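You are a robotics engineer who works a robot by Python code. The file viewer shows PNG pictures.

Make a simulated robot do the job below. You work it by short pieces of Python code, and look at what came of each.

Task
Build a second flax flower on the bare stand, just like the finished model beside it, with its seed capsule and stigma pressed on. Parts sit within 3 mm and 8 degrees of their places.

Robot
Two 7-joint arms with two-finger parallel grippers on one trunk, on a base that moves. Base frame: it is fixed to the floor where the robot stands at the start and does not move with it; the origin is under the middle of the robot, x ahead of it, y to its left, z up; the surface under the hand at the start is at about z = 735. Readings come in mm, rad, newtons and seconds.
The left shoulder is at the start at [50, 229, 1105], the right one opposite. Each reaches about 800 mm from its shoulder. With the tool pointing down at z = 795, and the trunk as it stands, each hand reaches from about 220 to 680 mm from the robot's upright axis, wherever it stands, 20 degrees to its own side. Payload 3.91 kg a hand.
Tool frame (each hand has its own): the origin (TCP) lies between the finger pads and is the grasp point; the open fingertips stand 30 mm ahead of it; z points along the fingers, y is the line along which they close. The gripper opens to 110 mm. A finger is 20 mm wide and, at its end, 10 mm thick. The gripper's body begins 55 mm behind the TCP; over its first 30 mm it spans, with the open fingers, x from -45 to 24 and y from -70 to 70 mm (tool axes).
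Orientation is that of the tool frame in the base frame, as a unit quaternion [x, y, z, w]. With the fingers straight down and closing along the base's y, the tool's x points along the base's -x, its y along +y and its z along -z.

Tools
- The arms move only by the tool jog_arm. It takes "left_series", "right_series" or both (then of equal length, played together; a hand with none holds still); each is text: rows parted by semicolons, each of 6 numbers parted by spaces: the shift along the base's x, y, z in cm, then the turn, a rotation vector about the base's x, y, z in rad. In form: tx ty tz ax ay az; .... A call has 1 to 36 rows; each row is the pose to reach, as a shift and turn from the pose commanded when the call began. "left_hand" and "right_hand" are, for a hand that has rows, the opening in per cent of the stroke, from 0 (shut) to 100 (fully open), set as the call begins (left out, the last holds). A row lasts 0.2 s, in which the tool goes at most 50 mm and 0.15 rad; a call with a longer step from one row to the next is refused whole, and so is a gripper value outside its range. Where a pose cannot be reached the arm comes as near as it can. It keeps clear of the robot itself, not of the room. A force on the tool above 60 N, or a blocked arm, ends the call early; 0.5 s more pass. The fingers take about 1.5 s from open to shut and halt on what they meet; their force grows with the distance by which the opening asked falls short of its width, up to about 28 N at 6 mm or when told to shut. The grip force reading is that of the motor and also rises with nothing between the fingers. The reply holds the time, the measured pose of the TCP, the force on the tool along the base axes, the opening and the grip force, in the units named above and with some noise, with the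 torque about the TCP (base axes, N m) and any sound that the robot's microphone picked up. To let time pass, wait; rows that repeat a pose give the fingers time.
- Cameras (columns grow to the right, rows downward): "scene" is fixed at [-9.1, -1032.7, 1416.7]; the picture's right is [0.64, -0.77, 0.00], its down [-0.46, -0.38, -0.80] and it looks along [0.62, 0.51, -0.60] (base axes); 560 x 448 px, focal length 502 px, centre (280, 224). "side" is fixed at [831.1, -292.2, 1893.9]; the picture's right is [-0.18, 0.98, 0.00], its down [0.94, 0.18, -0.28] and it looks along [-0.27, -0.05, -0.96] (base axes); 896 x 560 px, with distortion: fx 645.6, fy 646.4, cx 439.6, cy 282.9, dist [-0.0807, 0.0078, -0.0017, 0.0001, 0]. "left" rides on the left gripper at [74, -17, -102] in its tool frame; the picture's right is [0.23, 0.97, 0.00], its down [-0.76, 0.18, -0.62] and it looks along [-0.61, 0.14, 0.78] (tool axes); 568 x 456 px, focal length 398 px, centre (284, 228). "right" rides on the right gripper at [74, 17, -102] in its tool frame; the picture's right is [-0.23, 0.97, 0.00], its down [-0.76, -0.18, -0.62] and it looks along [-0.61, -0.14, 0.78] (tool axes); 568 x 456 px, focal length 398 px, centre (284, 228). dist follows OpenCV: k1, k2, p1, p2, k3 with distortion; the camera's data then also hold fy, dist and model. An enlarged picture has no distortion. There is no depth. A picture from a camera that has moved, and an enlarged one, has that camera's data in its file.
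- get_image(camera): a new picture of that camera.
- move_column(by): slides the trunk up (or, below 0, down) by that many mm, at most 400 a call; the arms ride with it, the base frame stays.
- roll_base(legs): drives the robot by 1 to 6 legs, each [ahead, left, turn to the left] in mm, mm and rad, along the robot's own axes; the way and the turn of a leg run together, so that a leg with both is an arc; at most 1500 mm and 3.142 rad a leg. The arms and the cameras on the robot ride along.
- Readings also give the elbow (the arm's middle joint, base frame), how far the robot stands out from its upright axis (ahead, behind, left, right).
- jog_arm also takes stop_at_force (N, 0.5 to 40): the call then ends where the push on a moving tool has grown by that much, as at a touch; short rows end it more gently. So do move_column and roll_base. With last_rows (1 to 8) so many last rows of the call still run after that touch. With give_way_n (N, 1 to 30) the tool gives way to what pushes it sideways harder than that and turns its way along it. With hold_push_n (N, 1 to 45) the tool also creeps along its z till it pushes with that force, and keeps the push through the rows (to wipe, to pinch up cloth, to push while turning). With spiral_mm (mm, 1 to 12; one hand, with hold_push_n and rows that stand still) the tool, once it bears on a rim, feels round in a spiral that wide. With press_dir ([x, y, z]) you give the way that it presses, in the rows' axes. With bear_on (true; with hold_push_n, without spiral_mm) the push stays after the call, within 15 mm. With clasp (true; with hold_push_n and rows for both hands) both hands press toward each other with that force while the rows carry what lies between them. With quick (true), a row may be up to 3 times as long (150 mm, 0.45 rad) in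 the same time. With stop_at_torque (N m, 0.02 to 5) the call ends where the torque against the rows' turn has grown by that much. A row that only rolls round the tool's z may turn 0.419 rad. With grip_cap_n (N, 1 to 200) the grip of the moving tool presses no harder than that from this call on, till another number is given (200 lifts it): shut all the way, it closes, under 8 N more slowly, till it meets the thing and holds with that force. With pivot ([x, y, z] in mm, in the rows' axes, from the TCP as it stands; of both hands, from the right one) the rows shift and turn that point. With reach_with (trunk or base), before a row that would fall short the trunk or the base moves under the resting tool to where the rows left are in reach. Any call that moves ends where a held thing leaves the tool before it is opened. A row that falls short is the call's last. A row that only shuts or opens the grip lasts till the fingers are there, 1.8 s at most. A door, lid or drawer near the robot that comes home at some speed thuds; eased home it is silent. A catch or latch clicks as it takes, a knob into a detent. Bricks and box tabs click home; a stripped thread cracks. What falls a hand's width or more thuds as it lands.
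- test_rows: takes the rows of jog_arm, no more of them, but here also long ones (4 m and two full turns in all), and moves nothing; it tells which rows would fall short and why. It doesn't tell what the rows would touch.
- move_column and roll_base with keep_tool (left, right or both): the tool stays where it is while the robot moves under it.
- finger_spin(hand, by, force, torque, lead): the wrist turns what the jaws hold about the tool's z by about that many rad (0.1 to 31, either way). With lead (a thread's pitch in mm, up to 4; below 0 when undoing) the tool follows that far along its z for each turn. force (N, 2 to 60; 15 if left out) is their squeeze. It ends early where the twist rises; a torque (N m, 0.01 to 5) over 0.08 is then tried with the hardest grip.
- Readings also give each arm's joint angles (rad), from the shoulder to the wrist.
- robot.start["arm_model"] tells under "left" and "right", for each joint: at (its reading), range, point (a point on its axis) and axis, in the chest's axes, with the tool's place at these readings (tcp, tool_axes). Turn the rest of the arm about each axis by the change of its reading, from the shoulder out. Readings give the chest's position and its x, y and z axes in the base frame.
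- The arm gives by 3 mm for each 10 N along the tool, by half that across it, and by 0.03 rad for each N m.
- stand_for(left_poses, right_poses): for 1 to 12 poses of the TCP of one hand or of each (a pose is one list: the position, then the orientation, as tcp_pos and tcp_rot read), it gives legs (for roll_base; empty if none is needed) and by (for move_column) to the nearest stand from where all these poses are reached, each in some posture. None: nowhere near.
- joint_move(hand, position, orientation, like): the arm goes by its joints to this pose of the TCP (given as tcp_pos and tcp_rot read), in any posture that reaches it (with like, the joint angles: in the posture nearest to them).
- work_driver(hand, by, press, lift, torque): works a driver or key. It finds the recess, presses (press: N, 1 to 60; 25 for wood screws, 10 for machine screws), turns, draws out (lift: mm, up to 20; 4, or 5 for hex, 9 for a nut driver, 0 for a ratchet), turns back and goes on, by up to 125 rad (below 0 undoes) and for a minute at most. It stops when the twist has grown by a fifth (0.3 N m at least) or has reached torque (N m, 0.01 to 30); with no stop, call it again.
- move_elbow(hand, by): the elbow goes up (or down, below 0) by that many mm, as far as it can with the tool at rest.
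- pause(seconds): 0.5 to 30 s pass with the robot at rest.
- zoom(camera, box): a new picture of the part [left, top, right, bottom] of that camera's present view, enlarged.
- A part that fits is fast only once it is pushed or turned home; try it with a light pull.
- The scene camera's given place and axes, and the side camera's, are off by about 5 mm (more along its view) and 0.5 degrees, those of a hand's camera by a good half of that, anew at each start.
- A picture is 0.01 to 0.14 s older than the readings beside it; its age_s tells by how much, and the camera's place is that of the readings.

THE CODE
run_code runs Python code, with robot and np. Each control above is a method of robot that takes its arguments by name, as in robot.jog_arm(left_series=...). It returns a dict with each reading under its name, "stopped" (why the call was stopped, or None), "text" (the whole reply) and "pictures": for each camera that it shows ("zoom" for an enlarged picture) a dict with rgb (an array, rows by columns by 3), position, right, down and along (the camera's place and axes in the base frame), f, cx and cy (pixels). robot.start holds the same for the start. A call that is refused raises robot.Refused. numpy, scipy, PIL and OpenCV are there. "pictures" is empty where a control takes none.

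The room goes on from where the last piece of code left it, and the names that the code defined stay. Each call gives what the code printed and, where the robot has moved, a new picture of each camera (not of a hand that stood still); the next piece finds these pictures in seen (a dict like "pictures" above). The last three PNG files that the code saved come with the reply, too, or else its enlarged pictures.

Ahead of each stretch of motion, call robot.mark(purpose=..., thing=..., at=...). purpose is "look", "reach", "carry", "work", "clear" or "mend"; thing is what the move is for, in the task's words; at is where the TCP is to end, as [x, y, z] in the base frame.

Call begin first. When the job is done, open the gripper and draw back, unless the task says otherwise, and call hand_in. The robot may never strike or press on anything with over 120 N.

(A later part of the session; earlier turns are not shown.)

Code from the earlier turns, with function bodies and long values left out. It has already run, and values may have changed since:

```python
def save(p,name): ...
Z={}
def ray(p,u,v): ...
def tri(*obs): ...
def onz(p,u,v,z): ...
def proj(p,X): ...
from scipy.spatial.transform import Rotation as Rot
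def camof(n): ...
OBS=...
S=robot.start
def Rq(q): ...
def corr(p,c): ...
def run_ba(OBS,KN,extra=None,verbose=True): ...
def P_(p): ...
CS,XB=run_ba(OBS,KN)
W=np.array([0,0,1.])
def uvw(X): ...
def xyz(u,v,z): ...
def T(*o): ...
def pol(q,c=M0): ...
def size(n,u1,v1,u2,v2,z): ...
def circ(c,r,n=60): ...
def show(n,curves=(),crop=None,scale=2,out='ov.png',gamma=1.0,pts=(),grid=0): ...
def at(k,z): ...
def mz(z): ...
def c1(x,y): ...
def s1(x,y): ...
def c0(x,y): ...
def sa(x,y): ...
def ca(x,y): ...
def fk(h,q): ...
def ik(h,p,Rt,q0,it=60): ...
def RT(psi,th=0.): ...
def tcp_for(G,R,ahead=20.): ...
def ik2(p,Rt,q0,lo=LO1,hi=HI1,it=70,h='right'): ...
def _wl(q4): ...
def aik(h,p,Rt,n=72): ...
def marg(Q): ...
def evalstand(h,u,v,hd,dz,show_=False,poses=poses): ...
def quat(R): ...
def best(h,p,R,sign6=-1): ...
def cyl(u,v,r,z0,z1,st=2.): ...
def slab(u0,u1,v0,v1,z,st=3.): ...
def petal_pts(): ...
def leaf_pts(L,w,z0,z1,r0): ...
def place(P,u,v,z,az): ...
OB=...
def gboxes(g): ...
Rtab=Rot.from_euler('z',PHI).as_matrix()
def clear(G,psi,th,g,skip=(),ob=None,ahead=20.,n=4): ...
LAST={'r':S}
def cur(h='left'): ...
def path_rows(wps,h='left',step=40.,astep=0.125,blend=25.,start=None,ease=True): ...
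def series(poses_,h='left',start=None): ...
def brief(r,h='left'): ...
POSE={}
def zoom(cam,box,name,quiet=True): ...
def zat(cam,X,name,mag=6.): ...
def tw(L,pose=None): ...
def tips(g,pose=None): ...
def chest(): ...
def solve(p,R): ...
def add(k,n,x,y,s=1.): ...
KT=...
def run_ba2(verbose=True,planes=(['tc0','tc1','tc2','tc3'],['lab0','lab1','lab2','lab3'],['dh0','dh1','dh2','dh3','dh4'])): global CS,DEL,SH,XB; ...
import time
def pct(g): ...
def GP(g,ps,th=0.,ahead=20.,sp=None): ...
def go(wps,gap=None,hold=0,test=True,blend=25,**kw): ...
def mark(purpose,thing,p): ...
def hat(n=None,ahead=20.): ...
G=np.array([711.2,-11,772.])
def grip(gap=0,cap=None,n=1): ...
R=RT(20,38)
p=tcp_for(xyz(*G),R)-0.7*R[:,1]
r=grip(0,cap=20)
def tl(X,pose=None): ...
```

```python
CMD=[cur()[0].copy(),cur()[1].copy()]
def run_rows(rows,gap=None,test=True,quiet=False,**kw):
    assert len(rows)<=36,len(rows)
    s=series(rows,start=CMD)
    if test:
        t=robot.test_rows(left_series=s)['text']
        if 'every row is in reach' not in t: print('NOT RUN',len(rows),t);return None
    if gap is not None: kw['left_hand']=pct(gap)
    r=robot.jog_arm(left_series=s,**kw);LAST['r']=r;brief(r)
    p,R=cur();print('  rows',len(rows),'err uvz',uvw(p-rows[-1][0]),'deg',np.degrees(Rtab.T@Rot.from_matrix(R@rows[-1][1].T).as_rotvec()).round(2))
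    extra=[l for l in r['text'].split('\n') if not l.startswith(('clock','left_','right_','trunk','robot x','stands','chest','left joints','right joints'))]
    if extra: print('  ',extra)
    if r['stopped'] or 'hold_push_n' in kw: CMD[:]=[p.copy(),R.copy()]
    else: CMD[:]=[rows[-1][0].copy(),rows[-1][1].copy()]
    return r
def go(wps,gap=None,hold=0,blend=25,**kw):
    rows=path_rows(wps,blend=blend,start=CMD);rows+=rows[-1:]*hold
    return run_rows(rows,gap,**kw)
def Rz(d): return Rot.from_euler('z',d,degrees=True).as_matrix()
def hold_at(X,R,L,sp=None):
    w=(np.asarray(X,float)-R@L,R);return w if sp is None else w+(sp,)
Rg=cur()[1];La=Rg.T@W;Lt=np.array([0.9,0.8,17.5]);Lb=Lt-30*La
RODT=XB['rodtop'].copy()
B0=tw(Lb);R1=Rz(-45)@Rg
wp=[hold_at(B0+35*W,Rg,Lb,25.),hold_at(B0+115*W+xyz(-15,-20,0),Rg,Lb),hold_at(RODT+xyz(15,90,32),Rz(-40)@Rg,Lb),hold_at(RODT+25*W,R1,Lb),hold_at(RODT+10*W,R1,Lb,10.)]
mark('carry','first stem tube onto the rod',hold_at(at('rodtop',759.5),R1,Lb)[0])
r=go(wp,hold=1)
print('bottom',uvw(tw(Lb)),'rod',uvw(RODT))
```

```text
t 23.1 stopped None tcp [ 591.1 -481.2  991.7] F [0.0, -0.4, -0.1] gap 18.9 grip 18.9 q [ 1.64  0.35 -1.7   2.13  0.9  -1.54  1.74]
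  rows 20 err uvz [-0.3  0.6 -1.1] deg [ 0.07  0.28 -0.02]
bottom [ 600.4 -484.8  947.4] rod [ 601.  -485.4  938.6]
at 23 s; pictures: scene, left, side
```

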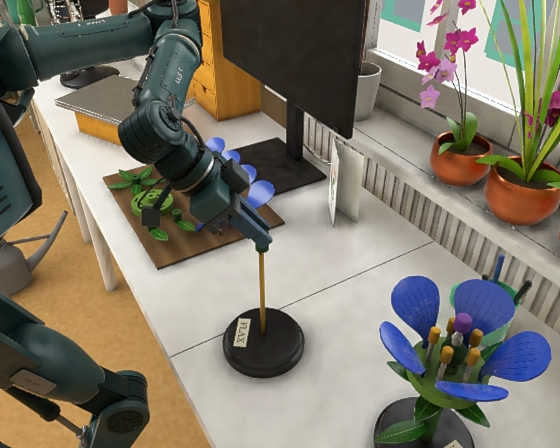

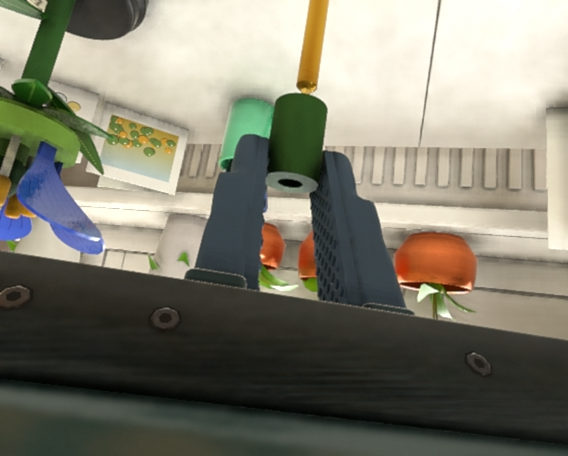

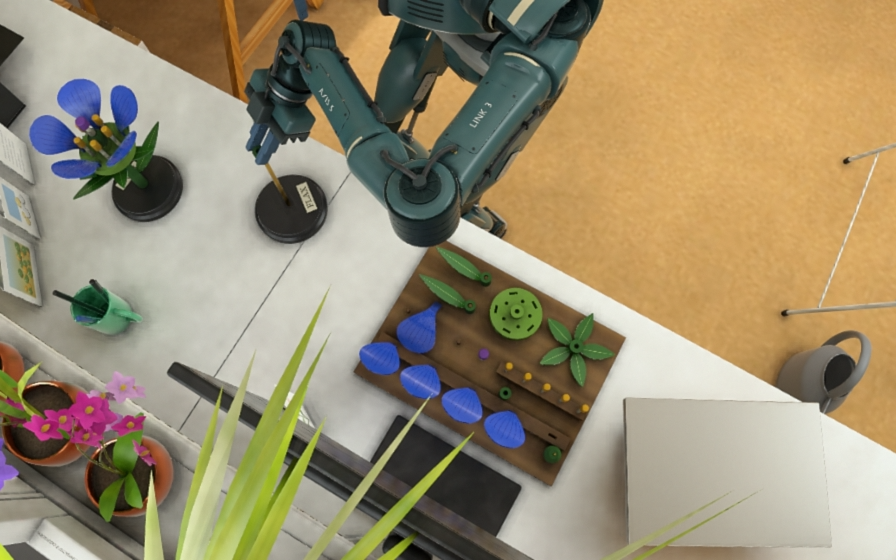

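```python
def circA(c,a,r,n=60):
    a=np.asarray(a,float);a=a/np.linalg.norm(a);e1=np.cross(a,[1,0,0.]);e1/=np.linalg.norm(e1);e2=np.cross(a,e1)
    t=np.linspace(0,2*np.pi,n)[:,None];return c+r*(np.cos(t)*e1+np.sin(t)*e2)
def views(tag,X,curves,pts=(),mags=(4,6,6),cams=('left','scene','side'),gamma=0.7,half=(150,130,150),scale=None):
    ims=[]
    for cam,m,hf in zip(cams,mags,half):
        n={'left':'l','scene':'c','side':'s'}[cam]+'_'+tag;zat(cam,X,n,m)
        u,v=proj(n,X);h,w=Z[n]['rgb'].shape[:2]
        if cam=='left': crop=None;sc=2
        else:
            x0=int(np.clip(u-hf,0,w-2*hf));y0=int(np.clip(v-hf,0,h-2*hf));crop=(x0,y0,x0+2*hf,y0+2*hf);sc=4 if hf<=110 else 3
        print(n,'crop',crop,'scale',sc,'mm/px %.3f'%((X-P_(n)['position'])@P_(n)['along']/Z[n]['f']))
        show(n,curves,crop=crop,scale=sc,grid=20,gamma=gamma,pts=pts,out='v_%s.png'%cam)
ax=cur()[1]@La
views('a1',tw(Lb)+5*W,[circA(tw(Lb),ax,10),circA(tw(Lt),ax,10),circ(RODT-2*W,4),circ(RODT-25*W,4)],pts=[RODT,tw(Lt)],mags=(3.5,6,6),half=(0,110,110))
```

```text
l_a1 crop None scale 2 mm/px 0.104
c_a1 crop (169, 114, 389, 334) scale 4 mm/px 0.243
s_a1 crop (341, 172, 561, 392) scale 4 mm/px 0.274
at 23 s; pictures: v_left.png, v_scene.png, v_side.png
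```

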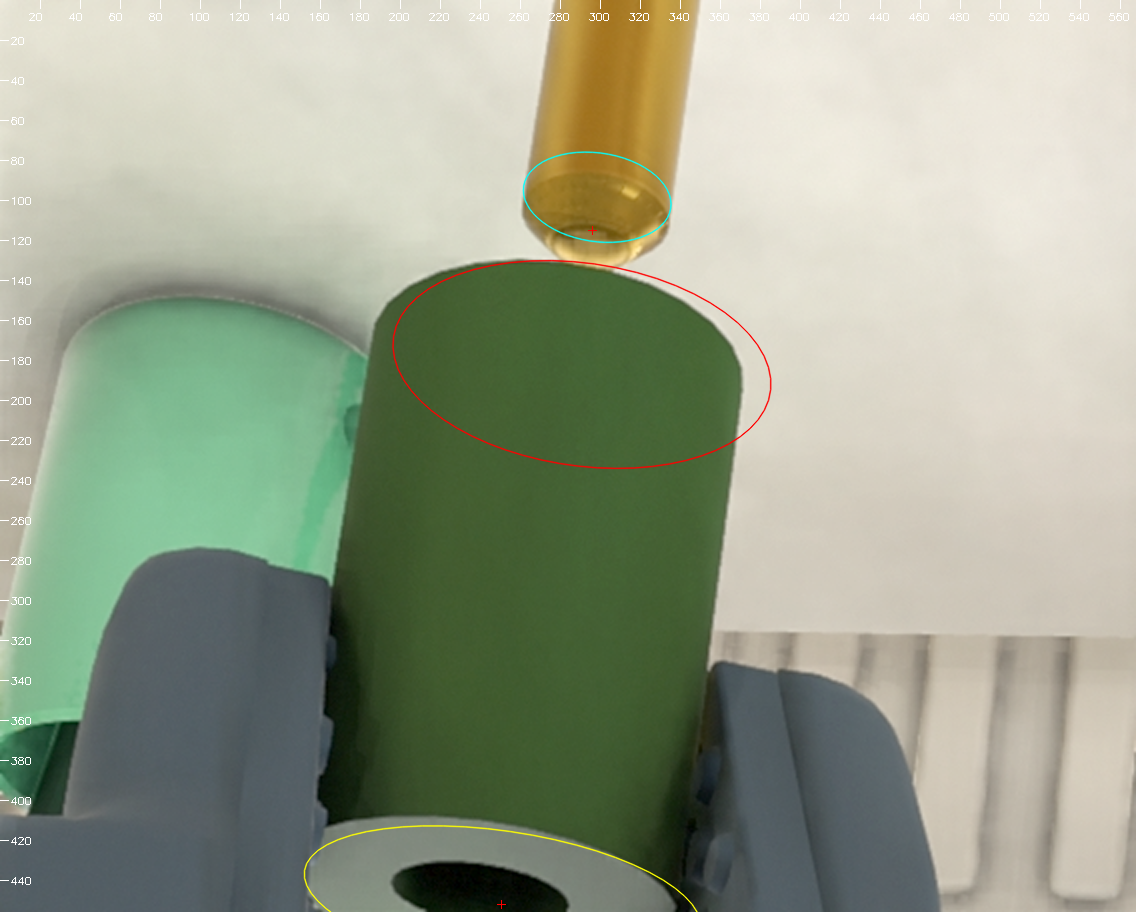

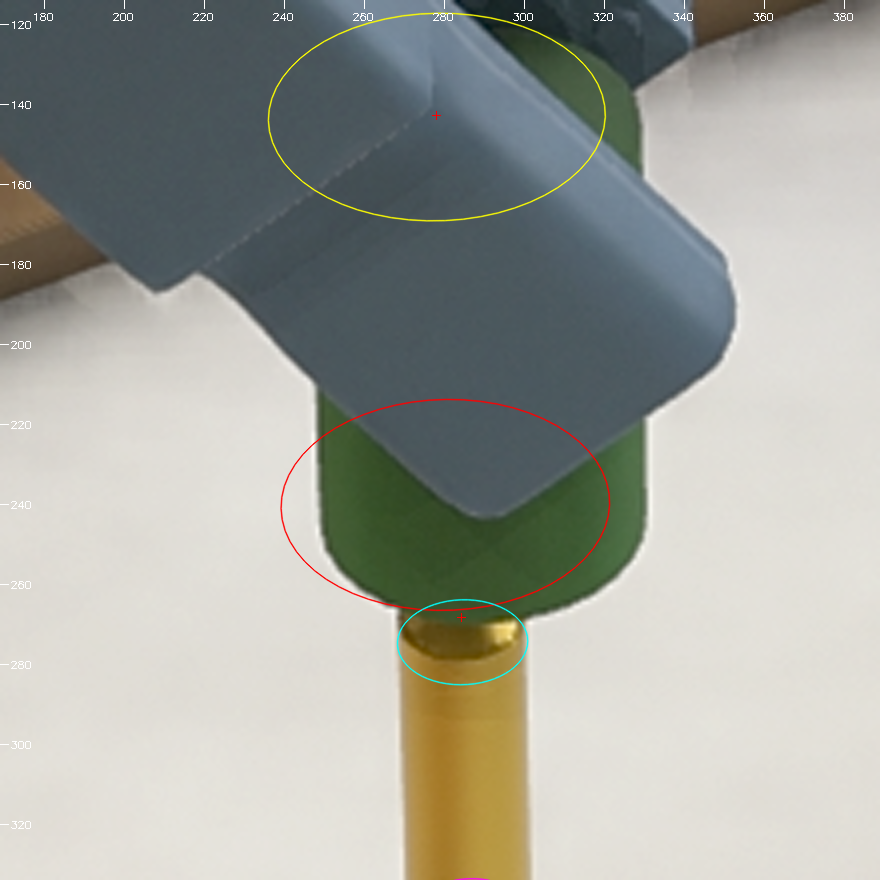

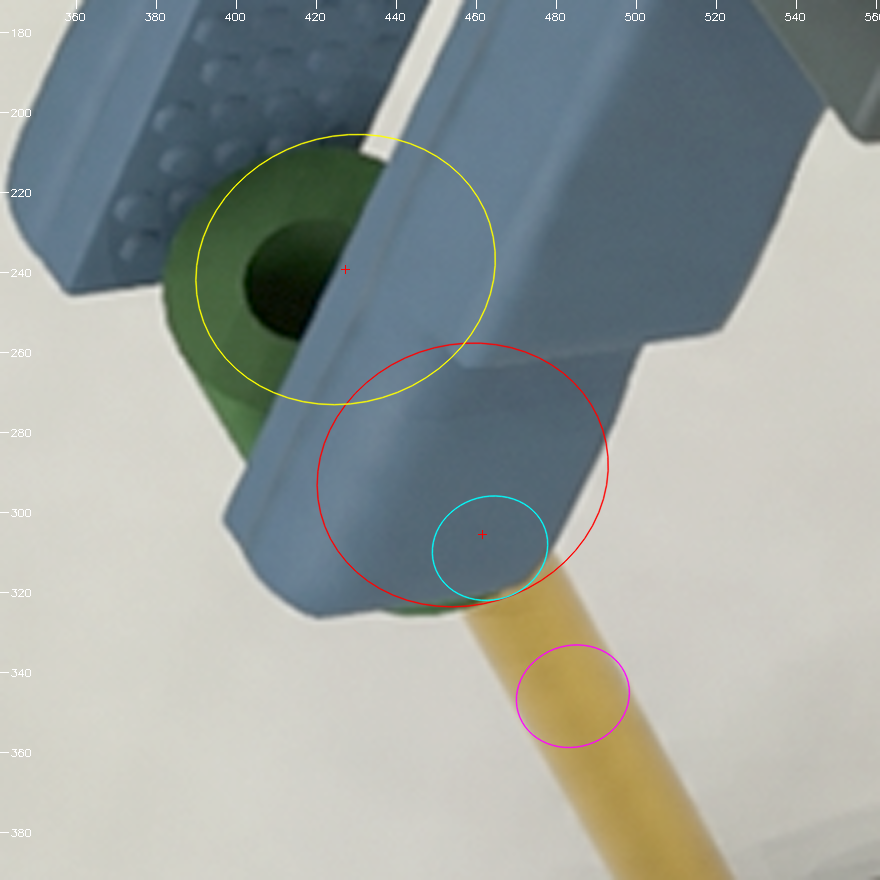

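```python
from scipy.ndimage import map_coordinates,gaussian_filter
def sil(n,c0_,c1_,r,rng=2.5,N=14,sides=(-1,1),draw=None):
    """sideways offset (mm) of a cylinder's two outlines from the predicted ones; returns direction, offset, radius error"""
    p=P_(n);im=gaussian_filter(np.asarray(p['rgb'],float),(0.8,0.8,0));c0_=np.asarray(c0_,float);c1_=np.asarray(c1_,float)
    a=(c1_-c0_)/np.linalg.norm(c1_-c0_);d=(c0_+c1_)/2-p['position'];nr=np.cross(d,a);nr/=np.linalg.norm(nr)
    if nr@p['right']<0: nr=-nr
    ts=np.arange(-rng,rng+1e-6,0.04);out={}
    for s in sides:
        prof=[]
        for f in np.linspace(0,1,N):
            X=c0_+(c1_-c0_)*f+s*r*nr+ts[:,None]*nr;q=proj(p,X)-0.5
            col=np.stack([map_coordinates(im[...,k],[q[:,1],q[:,0]],order=1,mode='nearest') for k in range(3)],1)
            prof.append(np.linalg.norm(np.gradient(col,axis=0),axis=1))
        g=gaussian_filter(np.median(prof,0),2.5);out[s]=ts[np.argmax(g)]
        if draw is not None: draw.append(np.array([c0_,c1_])+(s*r+out[s])*nr)
    off=np.mean(list(out.values()));return nr,off,{s:round(float(v),2) for s,v in out.items()}
def solve2(ms):
    A=np.array([m[0][:2] for m in ms]);b=np.array([m[1] for m in ms]);x=np.linalg.lstsq(A,b,rcond=None)[0]
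    return np.r_[x,0],(A@x-b).round(2)
ms=[]
for n,(h0,h1),(r0,r1) in (('l_a1',(1,10),(4,12)),('c_a1',(0.5,4),(5,15))):
    a=sil(n,tw(Lb)+h0*ax,tw(Lb)+h1*ax,10,rng=3.2);b=sil(n,RODT-r0*W,RODT-r1*W,4,rng=1.5)
    print(n,'part',a[1:],'rod',b[1:]);ms.append((a[0],a[1]-b[1]))
d,e=solve2(ms);print('part offset from predicted',uvw(d))
mis=(tw(Lb)+d-RODT);print('misalignment',uvw(mis))
for n in ('c_stand','s_stand'):
    print(n,'rod line',[round(sil(n,at('rodtop',z),at('rodtop',z+20),4,rng=1.5)[1],2) for z in (790,850,910)])
```

```text
l_a1 part (np.float64(-1.2599999999999985), {-1: -1.12, 1: -1.4}) rod (np.float64(0.04000000000000137), {-1: 0.1, 1: -0.02})
c_a1 part (np.float64(2.2800000000000047), {-1: 2.28, 1: 2.28}) rod (np.float64(-0.0399999999999987), {-1: 0.06, 1: -0.14})
part offset from predicted [ 1.6 -1.8  0. ]
misalignment [ 1.1 -1.1  8.8]
c_stand rod line [np.float64(0.0), np.float64(-0.1), np.float64(-0.08)]
s_stand rod line [np.float64(0.0), np.float64(-0.14), np.float64(-0.16)]
at 23 s; pictures: none, as the robot has not moved
```

```python
def rel(d,R=None,sp=None):
    w=(CMD[0]+np.asarray(d,float),CMD[1] if R is None else R);return w if sp is None else w+(sp,)
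cor=-np.r_[mis[:2],0]
r=go([rel(cor-4*W,sp=3.),rel(cor-16*W,sp=2.),rel(cor-45*W,sp=4.)],blend=10,hold=2,stop_at_force=4)
print('bottom',uvw(tw(Lb)+d),r['left_ft_torque'])
ax=cur()[1]@La
views('a2',tw(Lb)+15*W,[circA(tw(Lb)+d,ax,10),circA(tw(Lt)+d,ax,10),circ(RODT-2*W,4)],pts=[RODT],mags=(3,6),cams=('left','scene'),half=(0,130))
```

```text
t 26.8 stopped None tcp [ 589.6 -480.8  946.2] F [0.4, -0.8, 0.3] gap 18.9 grip 18.5 q [ 1.55  0.34 -1.78  2.11  0.78 -1.51  1.78]
  rows 18 err uvz [-0.7 -0.2 -1.6] deg [ 0.07  0.28 -0.02]
bottom [ 600.6 -486.3  901.9] [0.0, 0.01, 0.02]
l_a2 crop None scale 2 mm/px 0.120
c_a2 crop (150, 93, 410, 353) scale 3 mm/px 0.250
at 27 s; pictures: scene, left, side, v_left.png, v_scene.png
```

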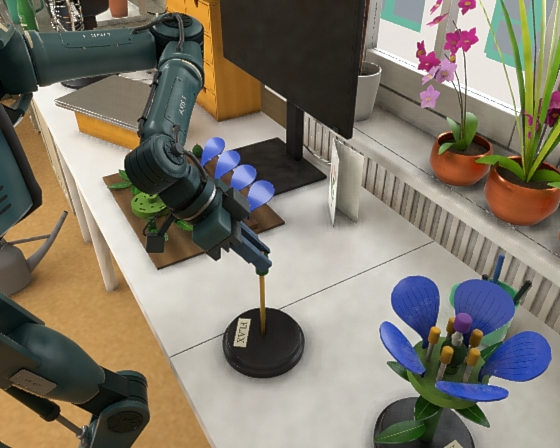

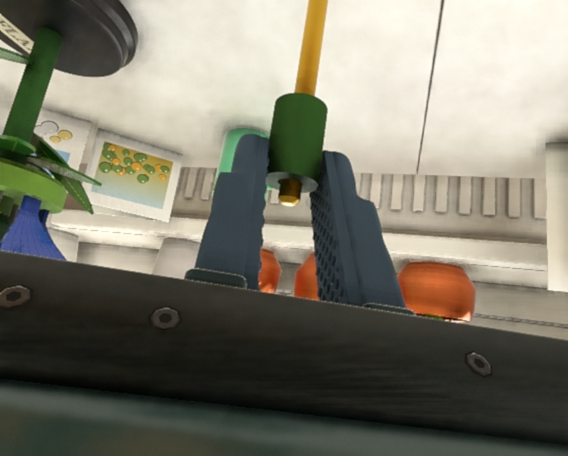

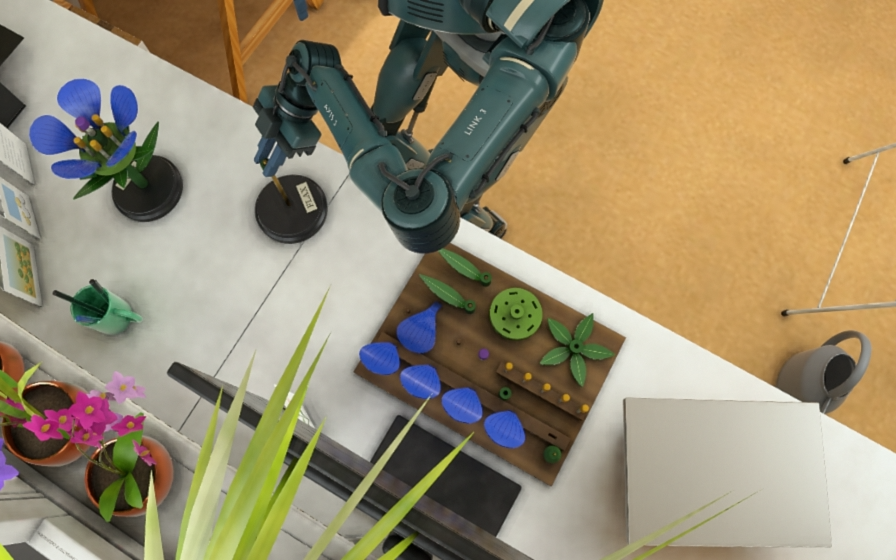

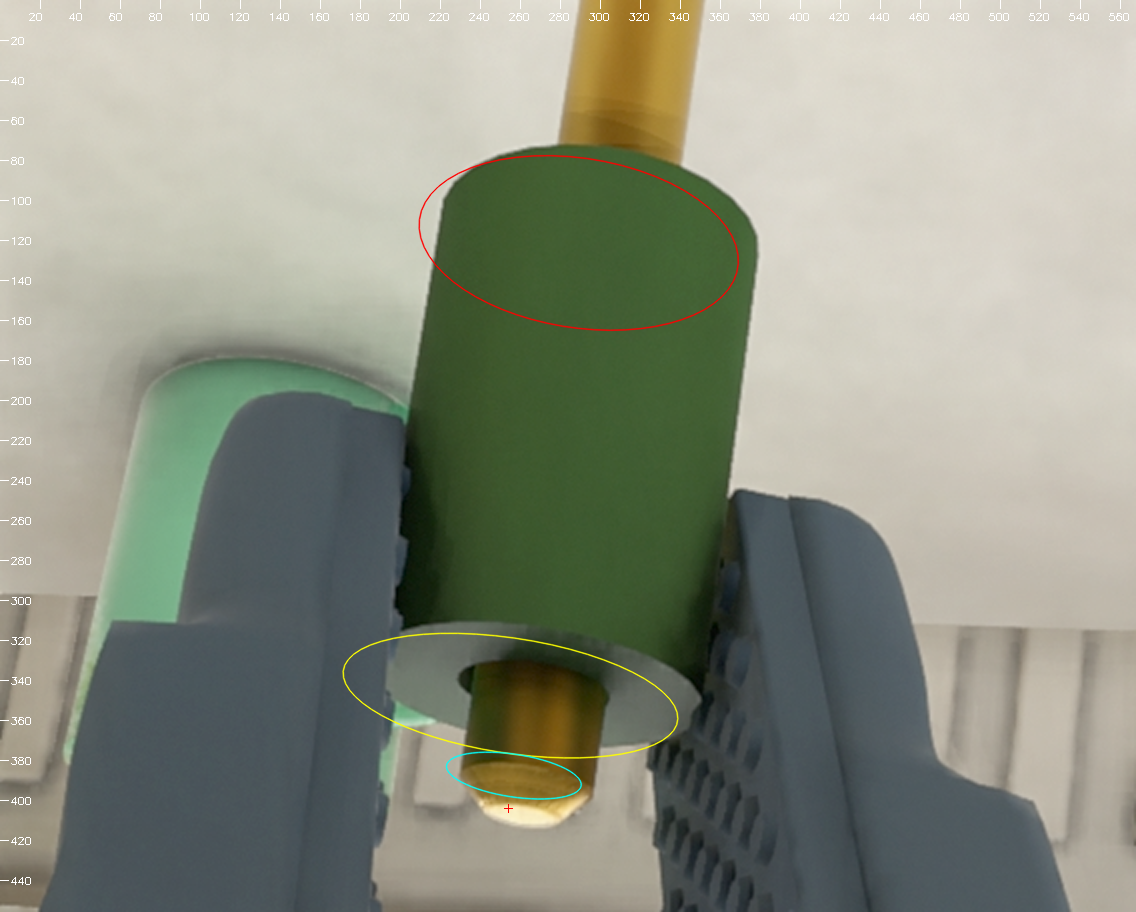

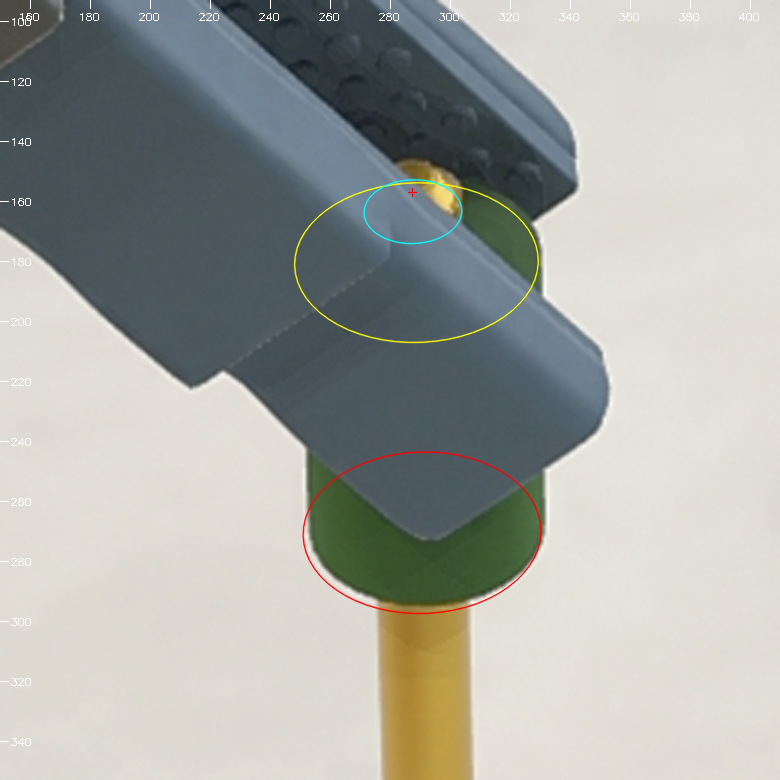

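```python
POSE['l_tray']=(np.array(S['left_tcp_pos']),Rq(S['left_tcp_rot']))
def camR(p): return np.array([p['right'],p['down'],p['along']],float).T
for n in ('l_tray','l_1','l_2','l_4','l_5','l_a1','l_a2'):
    p,R=POSE[n];print(n,((Z[n]['position']-p)@R).round(2),np.degrees(Rot.from_matrix(R.T@camR(Z[n])).as_rotvec()).round(2))
for nm,pp in (('reply',LAST['r']['pictures']['left']),('seen',seen['left']),('now',robot.get_image(camera='left')['pictures']['left'])):
    p,R=cur();print(nm,((pp['position']-p)@R).round(2),pp['age_s'])
print(open('now.json').read()[:1500])
```

```text
l_tray [  72.94  -17.95 -101.55] [-32.62 -25.92  73.73]
l_1 [  72.29  -16.95 -101.9 ] [-32.53 -25.77  73.81]
l_2 [  72.26  -17.46 -102.75] [-32.36 -25.65  73.79]
l_4 [ 72.76 -16.16 -99.84] [-32.46 -25.81  73.8 ]
l_5 [  72.46  -16.53 -102.56] [-32.39 -25.58  73.85]
l_a1 [  73.17  -17.85 -102.09] [-32.59 -25.69  73.68]
l_a2 [  73.03  -16.79 -102.36] [-32.61 -25.63  73.79]
Traceback (most recent call last):
  File "code45", line 6, in <module>
    for nm,pp in (('reply',LAST['r']['pictures']['left']),('seen',seen['left']),('now',robot.get_image(camera='left')['pictures']['left'])):
                           ~~~~~~~~~~~~~~~~~~~~~^^^^^^^^
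KeyError: 'left'
at 27 s; pictures: none, as the robot has not moved
```

```python
def ortho(A): u_,_,vt=np.linalg.svd(A);return u_@vt
_p,_R=POSE['l_tray'];MP=(Z['l_tray']['position']-_p)@_R;MR=_R.T@ortho(camR(Z['l_tray']))
def pose_of(p):
    R=ortho(camR(p))@MR.T;return np.array(p['position'])-R@MP,R
NOW=[None,None]
def cur(h='left'):
    r=LAST['r']
    if h!='left': return np.array(r[h+'_tcp_pos'],float),Rq(r[h+'_tcp_rot'])
    if NOW[0] is not r:
        time.sleep(0.5);NOW[:]=[r,pose_of(robot.get_image(camera='left')['pictures']['left'])]
    return NOW[1][0].copy(),NOW[1][1].copy()
for n in Z:
    if n[0]=='l': POSE[n]=pose_of(Z[n])
POSE['c_1']=POSE['l_1']
add('rodtop','l_a1',590,246,2)
OBS['rodtop']=[('c_stand',268.5,38.5),('s_stand',308.3,84.8),('r_stand',63,423),('l_1',445/1.5,147/1.5),('l_a1',295,123)]
KT+=[('l_4',233/2,542/2,[10,-13.85,30],-1,.4),('l_4',683/2,640/2,[10,13.85,30],1,.4)]
run_ba2()
print(uvw(cur()[0]),uvw(CMD[0]))
```

```text
side [ 0.2 -0.7  2.4] [ 0.    0.27 -0.06]
scene [ 3.4 -2.7 -2.5] [-0.5   0.04 -0.11]
left [-0.8 -0.7  0.3] [ 0.04 -0.22 -0.05]
right [0.6 0.7 0.7] [-0.07 -0.1   0.08]
[ 605.2 -538.4 1135.3] [-0.1 -0.  -0. ] [-0.    0.01  0.  ]
[ 590.7 -480.6  991.6] [-0. -0.  0.] [-0.  0. -0.]
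[ 619.1 -279.2 1049.6] [ 0.2 -0.1 -0. ] [-0.02 -0.03 -0.  ]
[670.4 -24.1 827.8] [-0.   0.1  0.1] [ 0.   -0.01  0.01]
prel [-2.1  0.2 -0.1] [-0.02  0.06 -0.  ]
prer [1.1 0.5 0.1] [-0.01 -0.02 -0.09]
delta 0.81 big [(('tc0', 'r_tray'), array([0.8, 1.2])), (('tc2', 'c_c'), array([-0.2,  0.7])), (('tc2', 'l_cal'), array([0.2, 1.6])), (('lf2', 'c_b'), array([-0. ,  1.2])), (('kn', 'c_c', 165), array([-0.4,  1.9])), (('kn', 'c_c', 213), array([0.8, 1.5])), (('kn', 's_rh', 611), array([-0.7, -0.9]))]
rms 0.3
rodtop [ 601.2 -485.1  939.6] [0.3 0.3 1. ]
sp1 [711.6 -10.5 772.6] [ 0.5  0.4 -0.2]
sp2 [712.2  37.7 772.3] [0.5 0.2 0. ]
lf1 [545.4 -91.1 770.1] [ 0.4  0.3 -0. ]
lf2 [604.9 -91.3 769.2] [ 0.4  0.3 -0. ]
dhub [575.  -12.5 776.7] [ 0.5  0.3 -0. ]
chub [575.2 109.5 762.3] [ 0.5  0.4 -0.1]
cappin [763.5 158.3 779. ] [ 0.6  0.3 -0. ]
[ 589.6 -479.2  946.4] [ 590.3 -480.7  947.8]
at 27 s; pictures: none, as the robot has not moved
```

```python
RODT=XB['rodtop'].copy()
zb=tw(Lb)[2];print(zb)
r=go([rel((765-zb)*W,sp=20.),rel((756-zb)*W,sp=1.2)],blend=10,hold=1,stop_at_force=4)
print('bottom',uvw(tw(Lb)+d),r['left_ft_torque'])
ax=cur()[1]@La
views('a3',tw(Lb)+15*W,[circA(tw(Lb)+d,ax,10),circA(tw(Lt)+d,ax,10),circ(at('rodtop',759.5),10)],pts=[RODT],mags=(2.5,6),cams=('left','scene'),half=(0,130))
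```

```text
902.0140174135062
t 30.4 stopped stopped in row 5 (left hand): the force on the tool changed by as much as was asked; the commanded pose now lies on the row's line, as far along as the tool got tcp [ 590.3 -480.5  878.7] F [-2.1, -1.6, -0.6] gap 18.9 grip 18.4 q [ 1.43  0.32 -1.91  2.04  0.6  -1.43  1.84]
  rows 16 err uvz [-0.2  1.8 76.2] deg [0.12 0.51 0.02]
   ["stopped in row 5 (left hand): the force on the tool changed by as much as was asked; the commanded pose now lies on the row's line, as far along as the tool got"]
bottom [ 600.9 -484.3  833.7] [0.01, 0.01, -0.02]
l_a3 crop None scale 2 mm/px 0.143
c_a3 crop (150, 93, 410, 353) scale 3 mm/px 0.264
at 30 s; pictures: scene, left, side, v_left.png, v_scene.png
```

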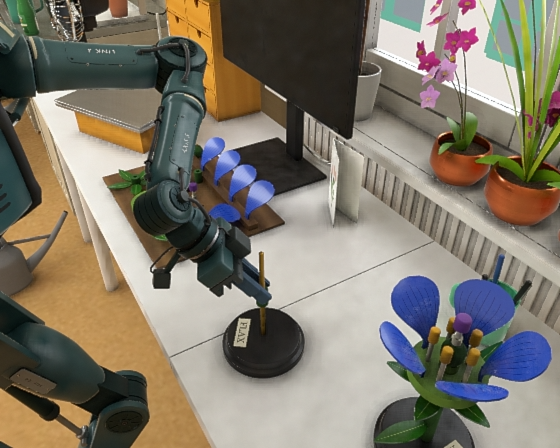

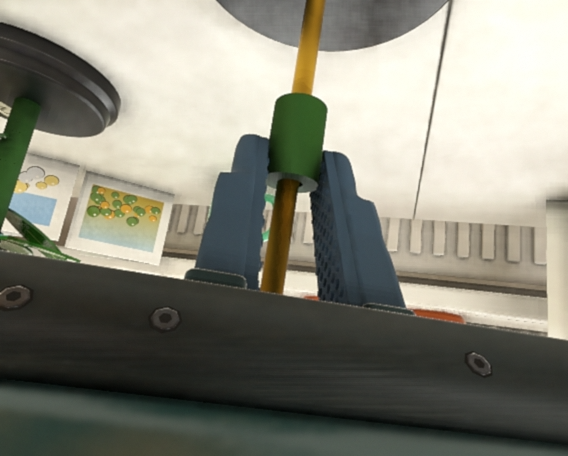

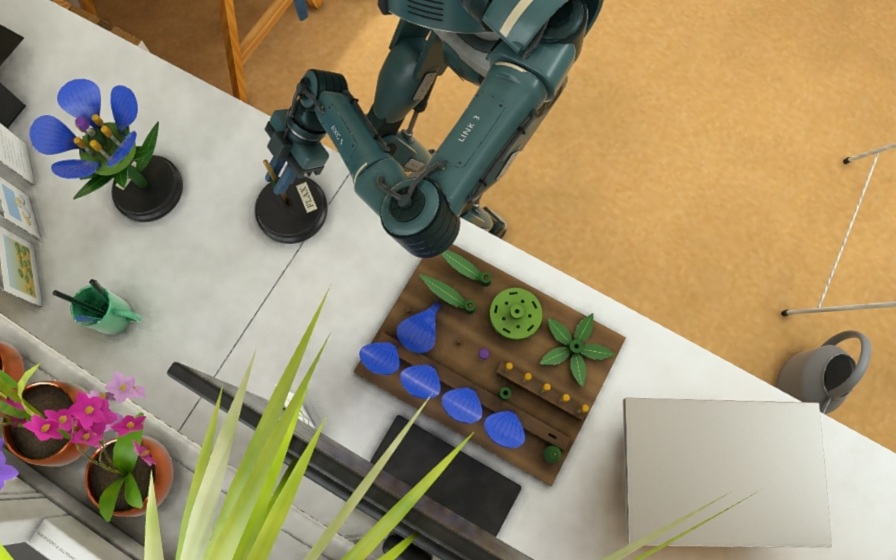

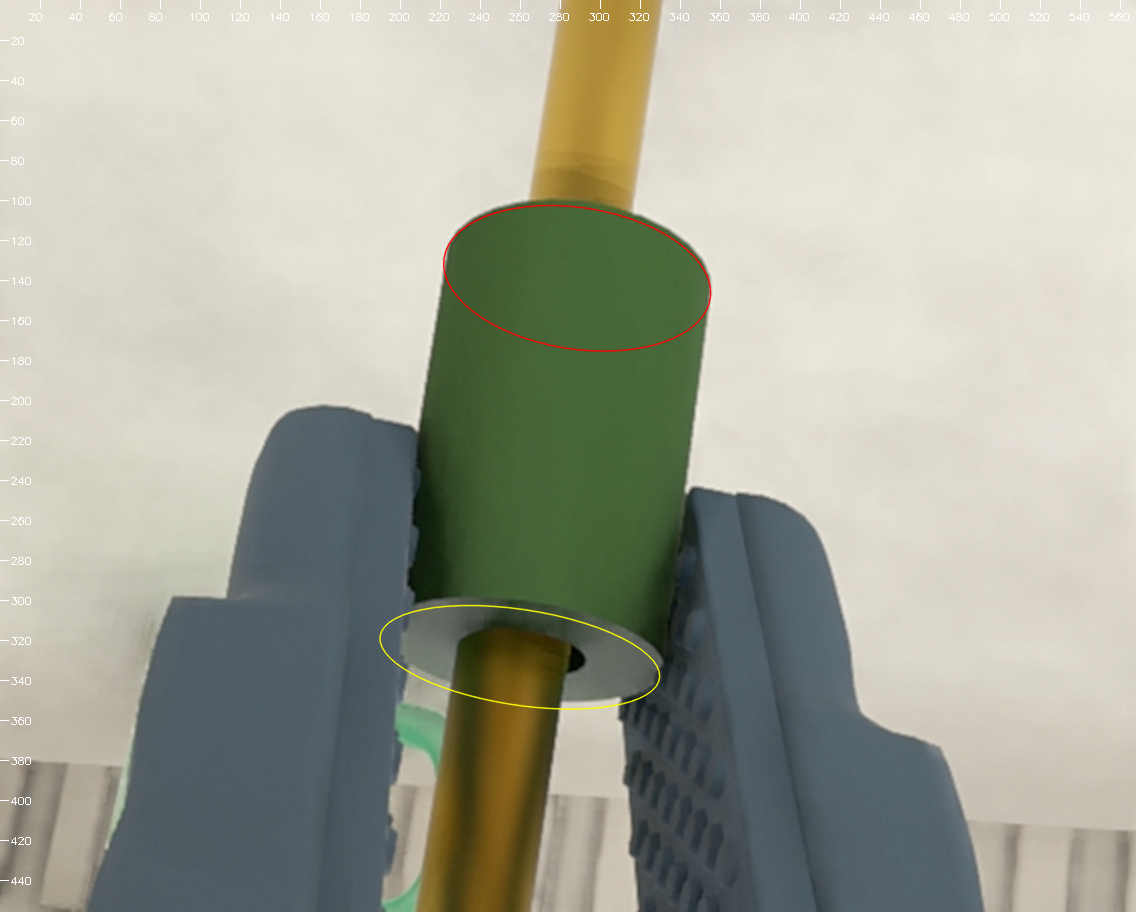

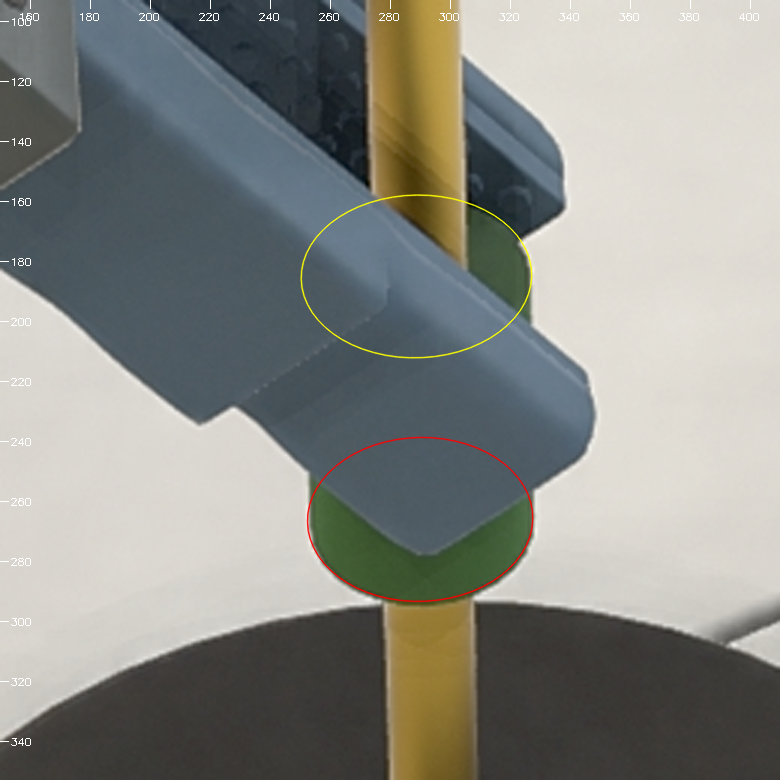

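```python
CMD[0]=xyz(590.3,-480.7,cur()[0][2]);CMD[1]=R1.copy()
def run_rows(rows,gap=None,test=True,**kw):
    assert len(rows)<=36,len(rows)
    s=series(rows,start=CMD)
    if test:
        t=robot.test_rows(left_series=s)['text']
        if 'every row is in reach' not in t: print('NOT RUN',len(rows),t);return None
    if gap is not None: kw['left_hand']=pct(gap)
    r=robot.jog_arm(left_series=s,**kw);LAST['r']=r;p,R=cur()
    if r['stopped']:
        Ps=np.array([CMD[0]]+[x[0] for x in rows]);Rs=[CMD[1]]+[x[1] for x in rows];bst=None
        for i in range(len(Ps)-1):
            v=Ps[i+1]-Ps[i];f=np.clip((p-Ps[i])@v/max(v@v,1e-9),0,1);q=Ps[i]+f*v;dd=np.linalg.norm(q-p)
            if bst is None or dd<bst[0]: bst=(dd,q,Rs[i+1] if f>.5 else Rs[i])
        CMD[:]=[bst[1].copy(),bst[2].copy()]
    elif 'hold_push_n' in kw or 'give_way_n' in kw: CMD[:]=[p.copy(),R.copy()]
    else: CMD[:]=[rows[-1][0].copy(),rows[-1][1].copy()]
    print('t',r['clock'],'rows',len(rows),'STOP: '+r['stopped'] if r['stopped'] else '','tcp',uvw(p),'F(uvz)',uvw(r['left_contact_force']),'gap',r['left_finger_gap'],'grip',r['left_grasp_force'],'q',np.round(r['left_joint angles'],2))
    print('   off last row',uvw(p-rows[-1][0]),'deg',np.degrees(Rtab.T@Rot.from_matrix(R@rows[-1][1].T).as_rotvec()).round(2),'reading-settled',uvw(np.array(r['left_tcp_pos'])-p))
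    extra=[l for l in r['text'].split('\n') if not l.startswith(('clock','left_','right_','trunk','robot x','stands','chest','left joints','right joints','stopped in'))]
    if extra: print('  ',extra)
    return r
zb=tw(Lb)[2];cor=xyz(-0.4,-1.3,0)
r=go([rel(cor-6*W,sp=3.),rel(cor+(766-zb)*W,sp=10.),rel(cor+(757-zb)*W,sp=1.2)],blend=10,hold=1,stop_at_force=6,give_way_n=2)
print('bottom',uvw(tw(Lb)+d),r['left_ft_torque'])
ax=cur()[1]@La
views('a3',tw(Lb)+15*W,[circA(tw(Lb)+d,ax,10),circA(tw(Lt)+d,ax,10),circ(at('rodtop',759.5),10)],pts=[RODT],mags=(2.5,6),cams=('left','scene'),half=(0,130))
```

```text
t 35.5 rows 18 STOP: stopped in row 18 (left hand): the force on the tool changed by as much as was asked; the commanded pose now lies on the row's line, as far along as the tool got tcp [ 589.8 -478.6  805.2] F(uvz) [-1.  -1.5  0.7] gap 18.9 grip 18.3 q [ 1.27  0.29 -1.98  1.9   0.43 -1.35  1.86]
   off last row [-0.1  3.4  3.9] deg [0.07 0.4  0.11] reading-settled [-0.2 -1.2 -0.2]
bottom [ 600.7 -484.   760.9] [-0.03, -0.02, -0.02]
l_a3 crop None scale 2 mm/px 0.143
c_a3 crop (149, 94, 409, 354) scale 3 mm/px 0.279
at 36 s; pictures: scene, left, side, v_left.png, v_scene.png
```

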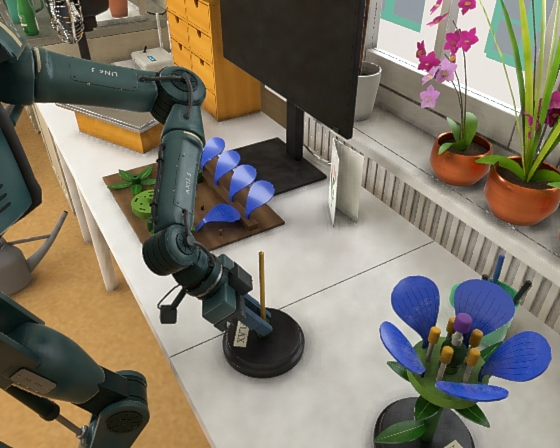

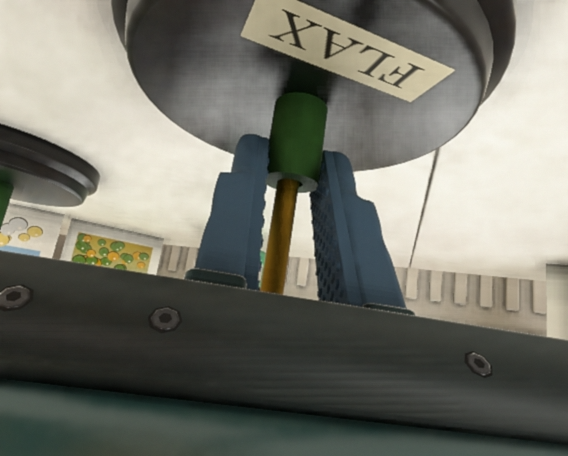

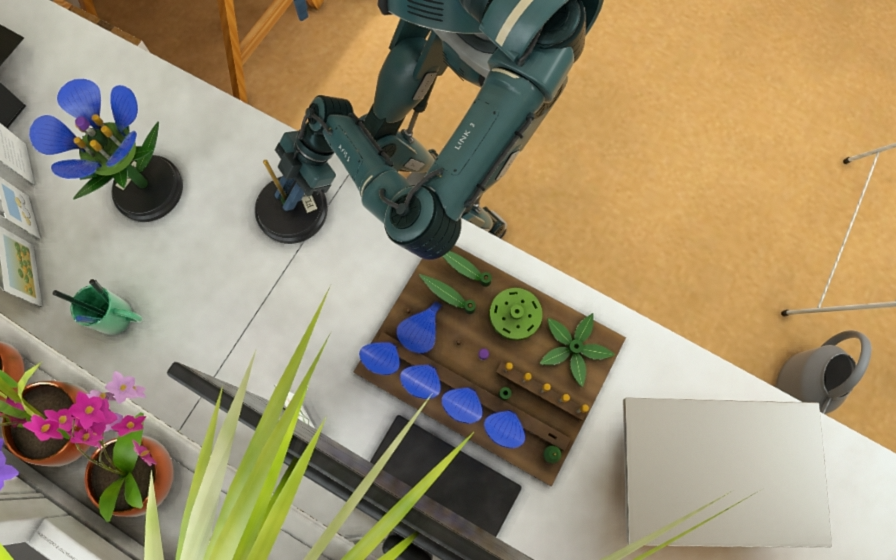

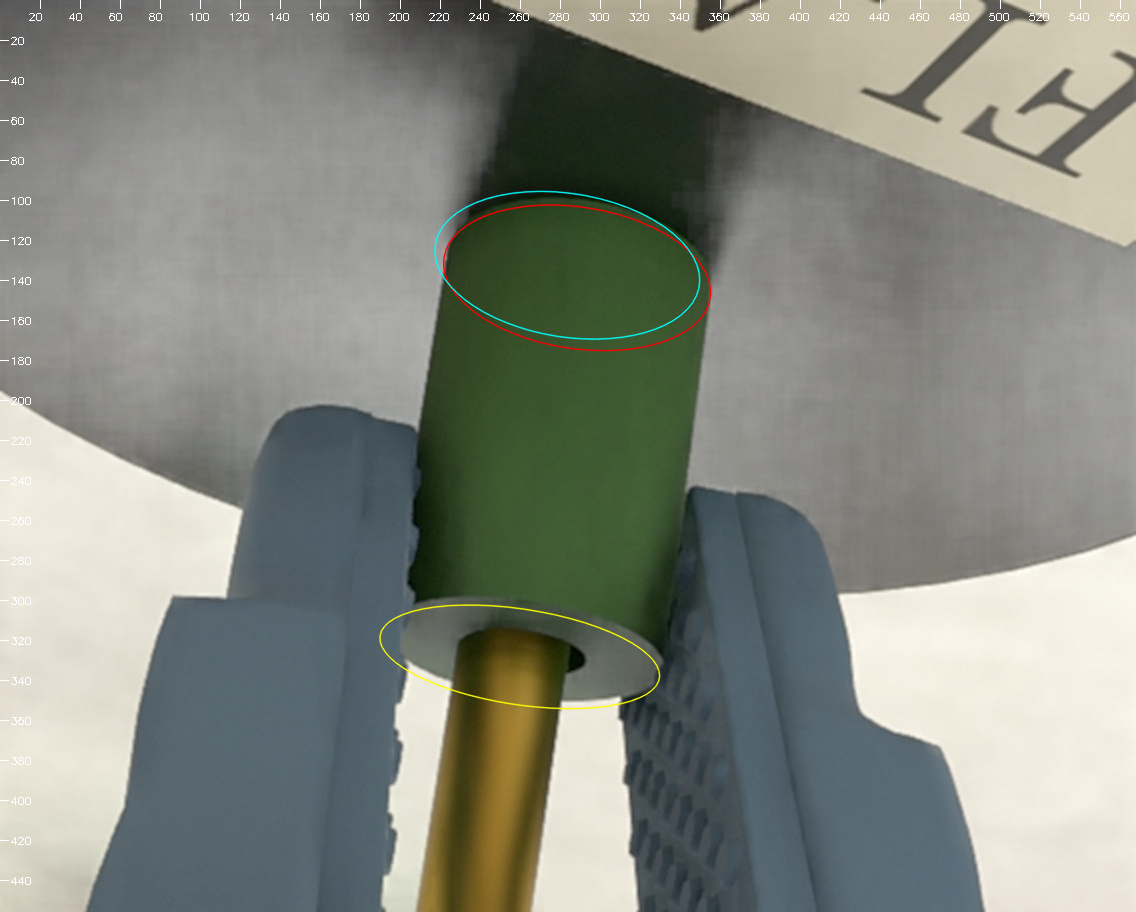

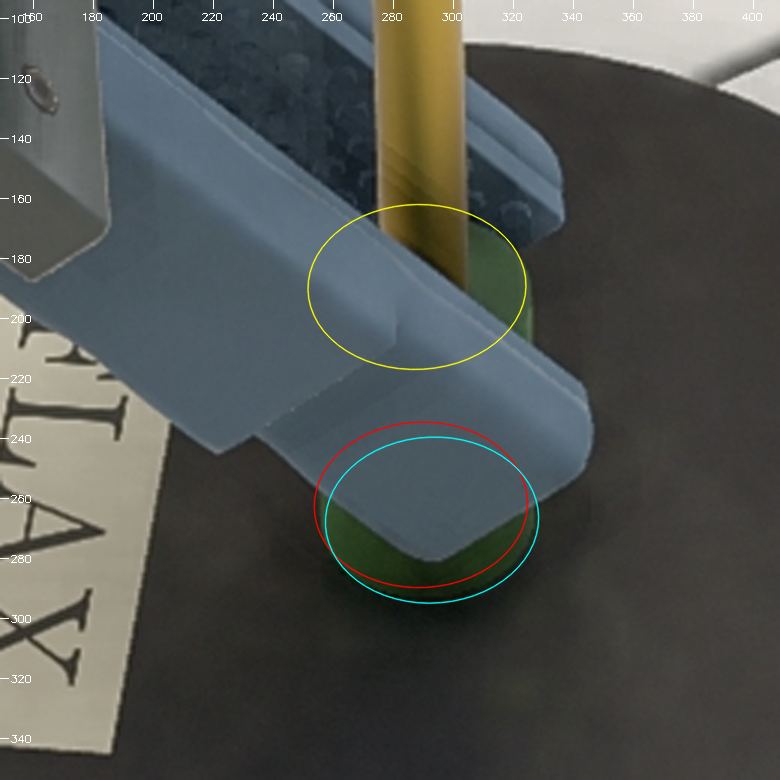

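```python
CMD[0]=np.array(LAST['r']['left_tcp_pos'],float)
OB.pop('sp1')
GA=np.array([545.3,-91.2,764.]);zt=Rtab.T@RT(-108,40)[:,2]
for dd in (0,10,20,30,45): print(dd,'axis',clear(GA-dd*zt,-108,40,32,('lf1',),n=2))
mark('clear','first stem tube',CMD[0]-55*CMD[1][:,2])
r=grip(34)
back=CMD[0]-55*CMD[1][:,2]
mark('reach','lower leaf',GP(GA,-108,40)[0])
wp=[(back,CMD[1],22.),GP((560,-400,880),-45,39),GP((555,-150,880),-100,40),GP(GA-70*zt+[0,0,10],-108,40),GP(GA-35*zt,-108,40,sp=20.)]
r=go(wp,hold=1)
```

```text
0 axis [(7.5, 'tray', 'tip'), (9.0, 'bl1', 'tip')]
10 axis [(15.2, 'tray', 'tip'), (17.9, 'lf2', 'fing')]
20 axis [(19.5, 'disc', 'tip'), (20.2, 'lf2', 'tip')]
30 axis [(19.5, 'disc', 'tip'), (20.8, 'lf2', 'tip')]
45 axis [(23.2, 'disc', 'tip'), (27.7, 'lf2', 'tip')]
t 36.1 stopped None tcp [ 589.7 -479.5  804.9] F [-0.9, 0.0, 1.1] gap 33.8 grip 0.1 q [ 1.27  0.29 -1.99  1.9   0.43 -1.35  1.86]
t 40.6 rows 21  tcp [557.9 -54.5 806.2] F(uvz) [ 0.  -0.1 -0.2] gap 33.8 grip 0.1 q [ 1.64  1.71 -2.4   1.79  2.27 -0.92 -1.98]
   off last row [1.7 3.  0.1] deg [ 0.2  -0.17  0.14] reading-settled [-1.3 -2.4 -0.6]
at 41 s; pictures: scene, left, side
```

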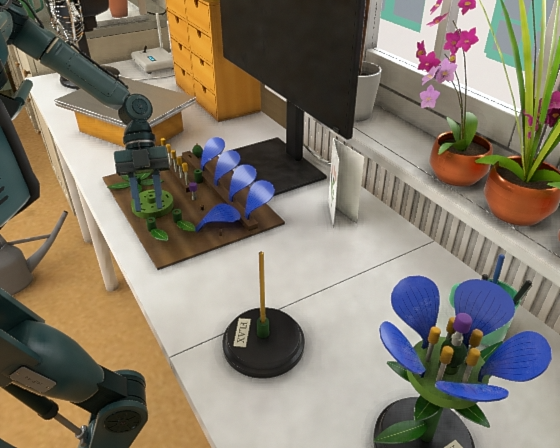

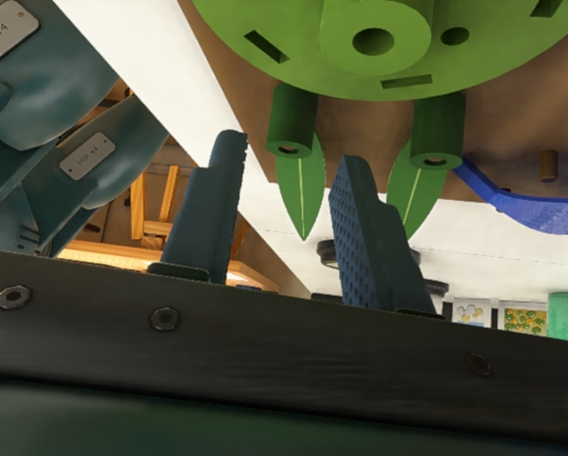

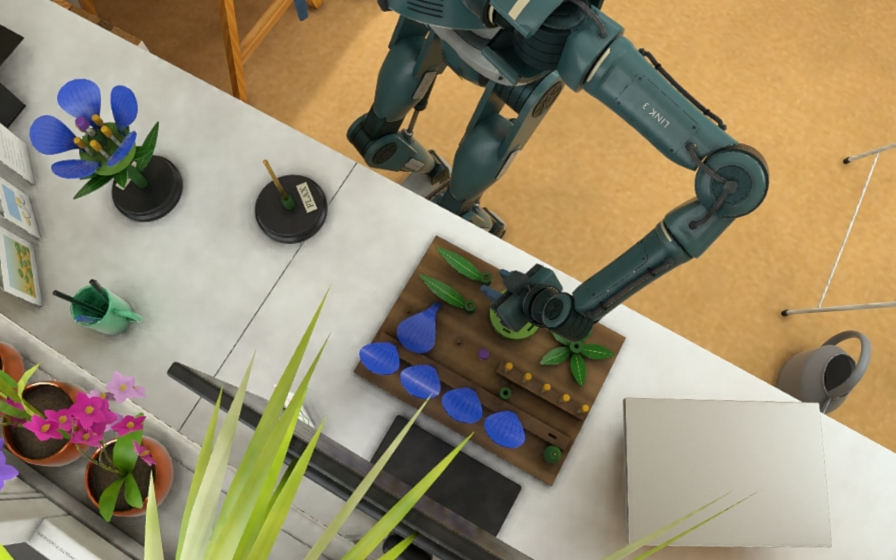

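```python
for k in ('lf1','lf2'): XB[k][2]=768.4
g=LAST['r']['left_finger_gap']
views('b0',XB['lf1']+5*W,[circ(XB['lf1'],10),circ(at('lf1',742.4),10),circ(XB['lf2'],10)]+tips(g),pts=[XB['lf1'],XB['lf2'],XB['lt1']],mags=(2,6,6),half=(0,150,150))
def rodcheck(z0=880,z1=925):
    ms=[]
    zat('scene',at('rodtop',900),'c_rod',6);zat('side',at('rodtop',900),'s_rod',6)
    for n in ('c_rod','s_rod'): print(n,[round(float(sil(n,RODT+(z-RODT[2])*W,RODT+(z+12-RODT[2])*W,4,rng=2.5)[1]),2) for z in (z0,z1)])
rodcheck()
```

```text
l_b0 crop None scale 2 mm/px 0.214
c_b0 crop (129, 74, 429, 374) scale 3 mm/px 0.360
s_b0 crop (296, 131, 596, 431) scale 3 mm/px 0.302
c_rod [-0.02, -0.02]
s_rod [-0.16, -0.18]
at 41 s; pictures: v_left.png, v_scene.png, v_side.png
```

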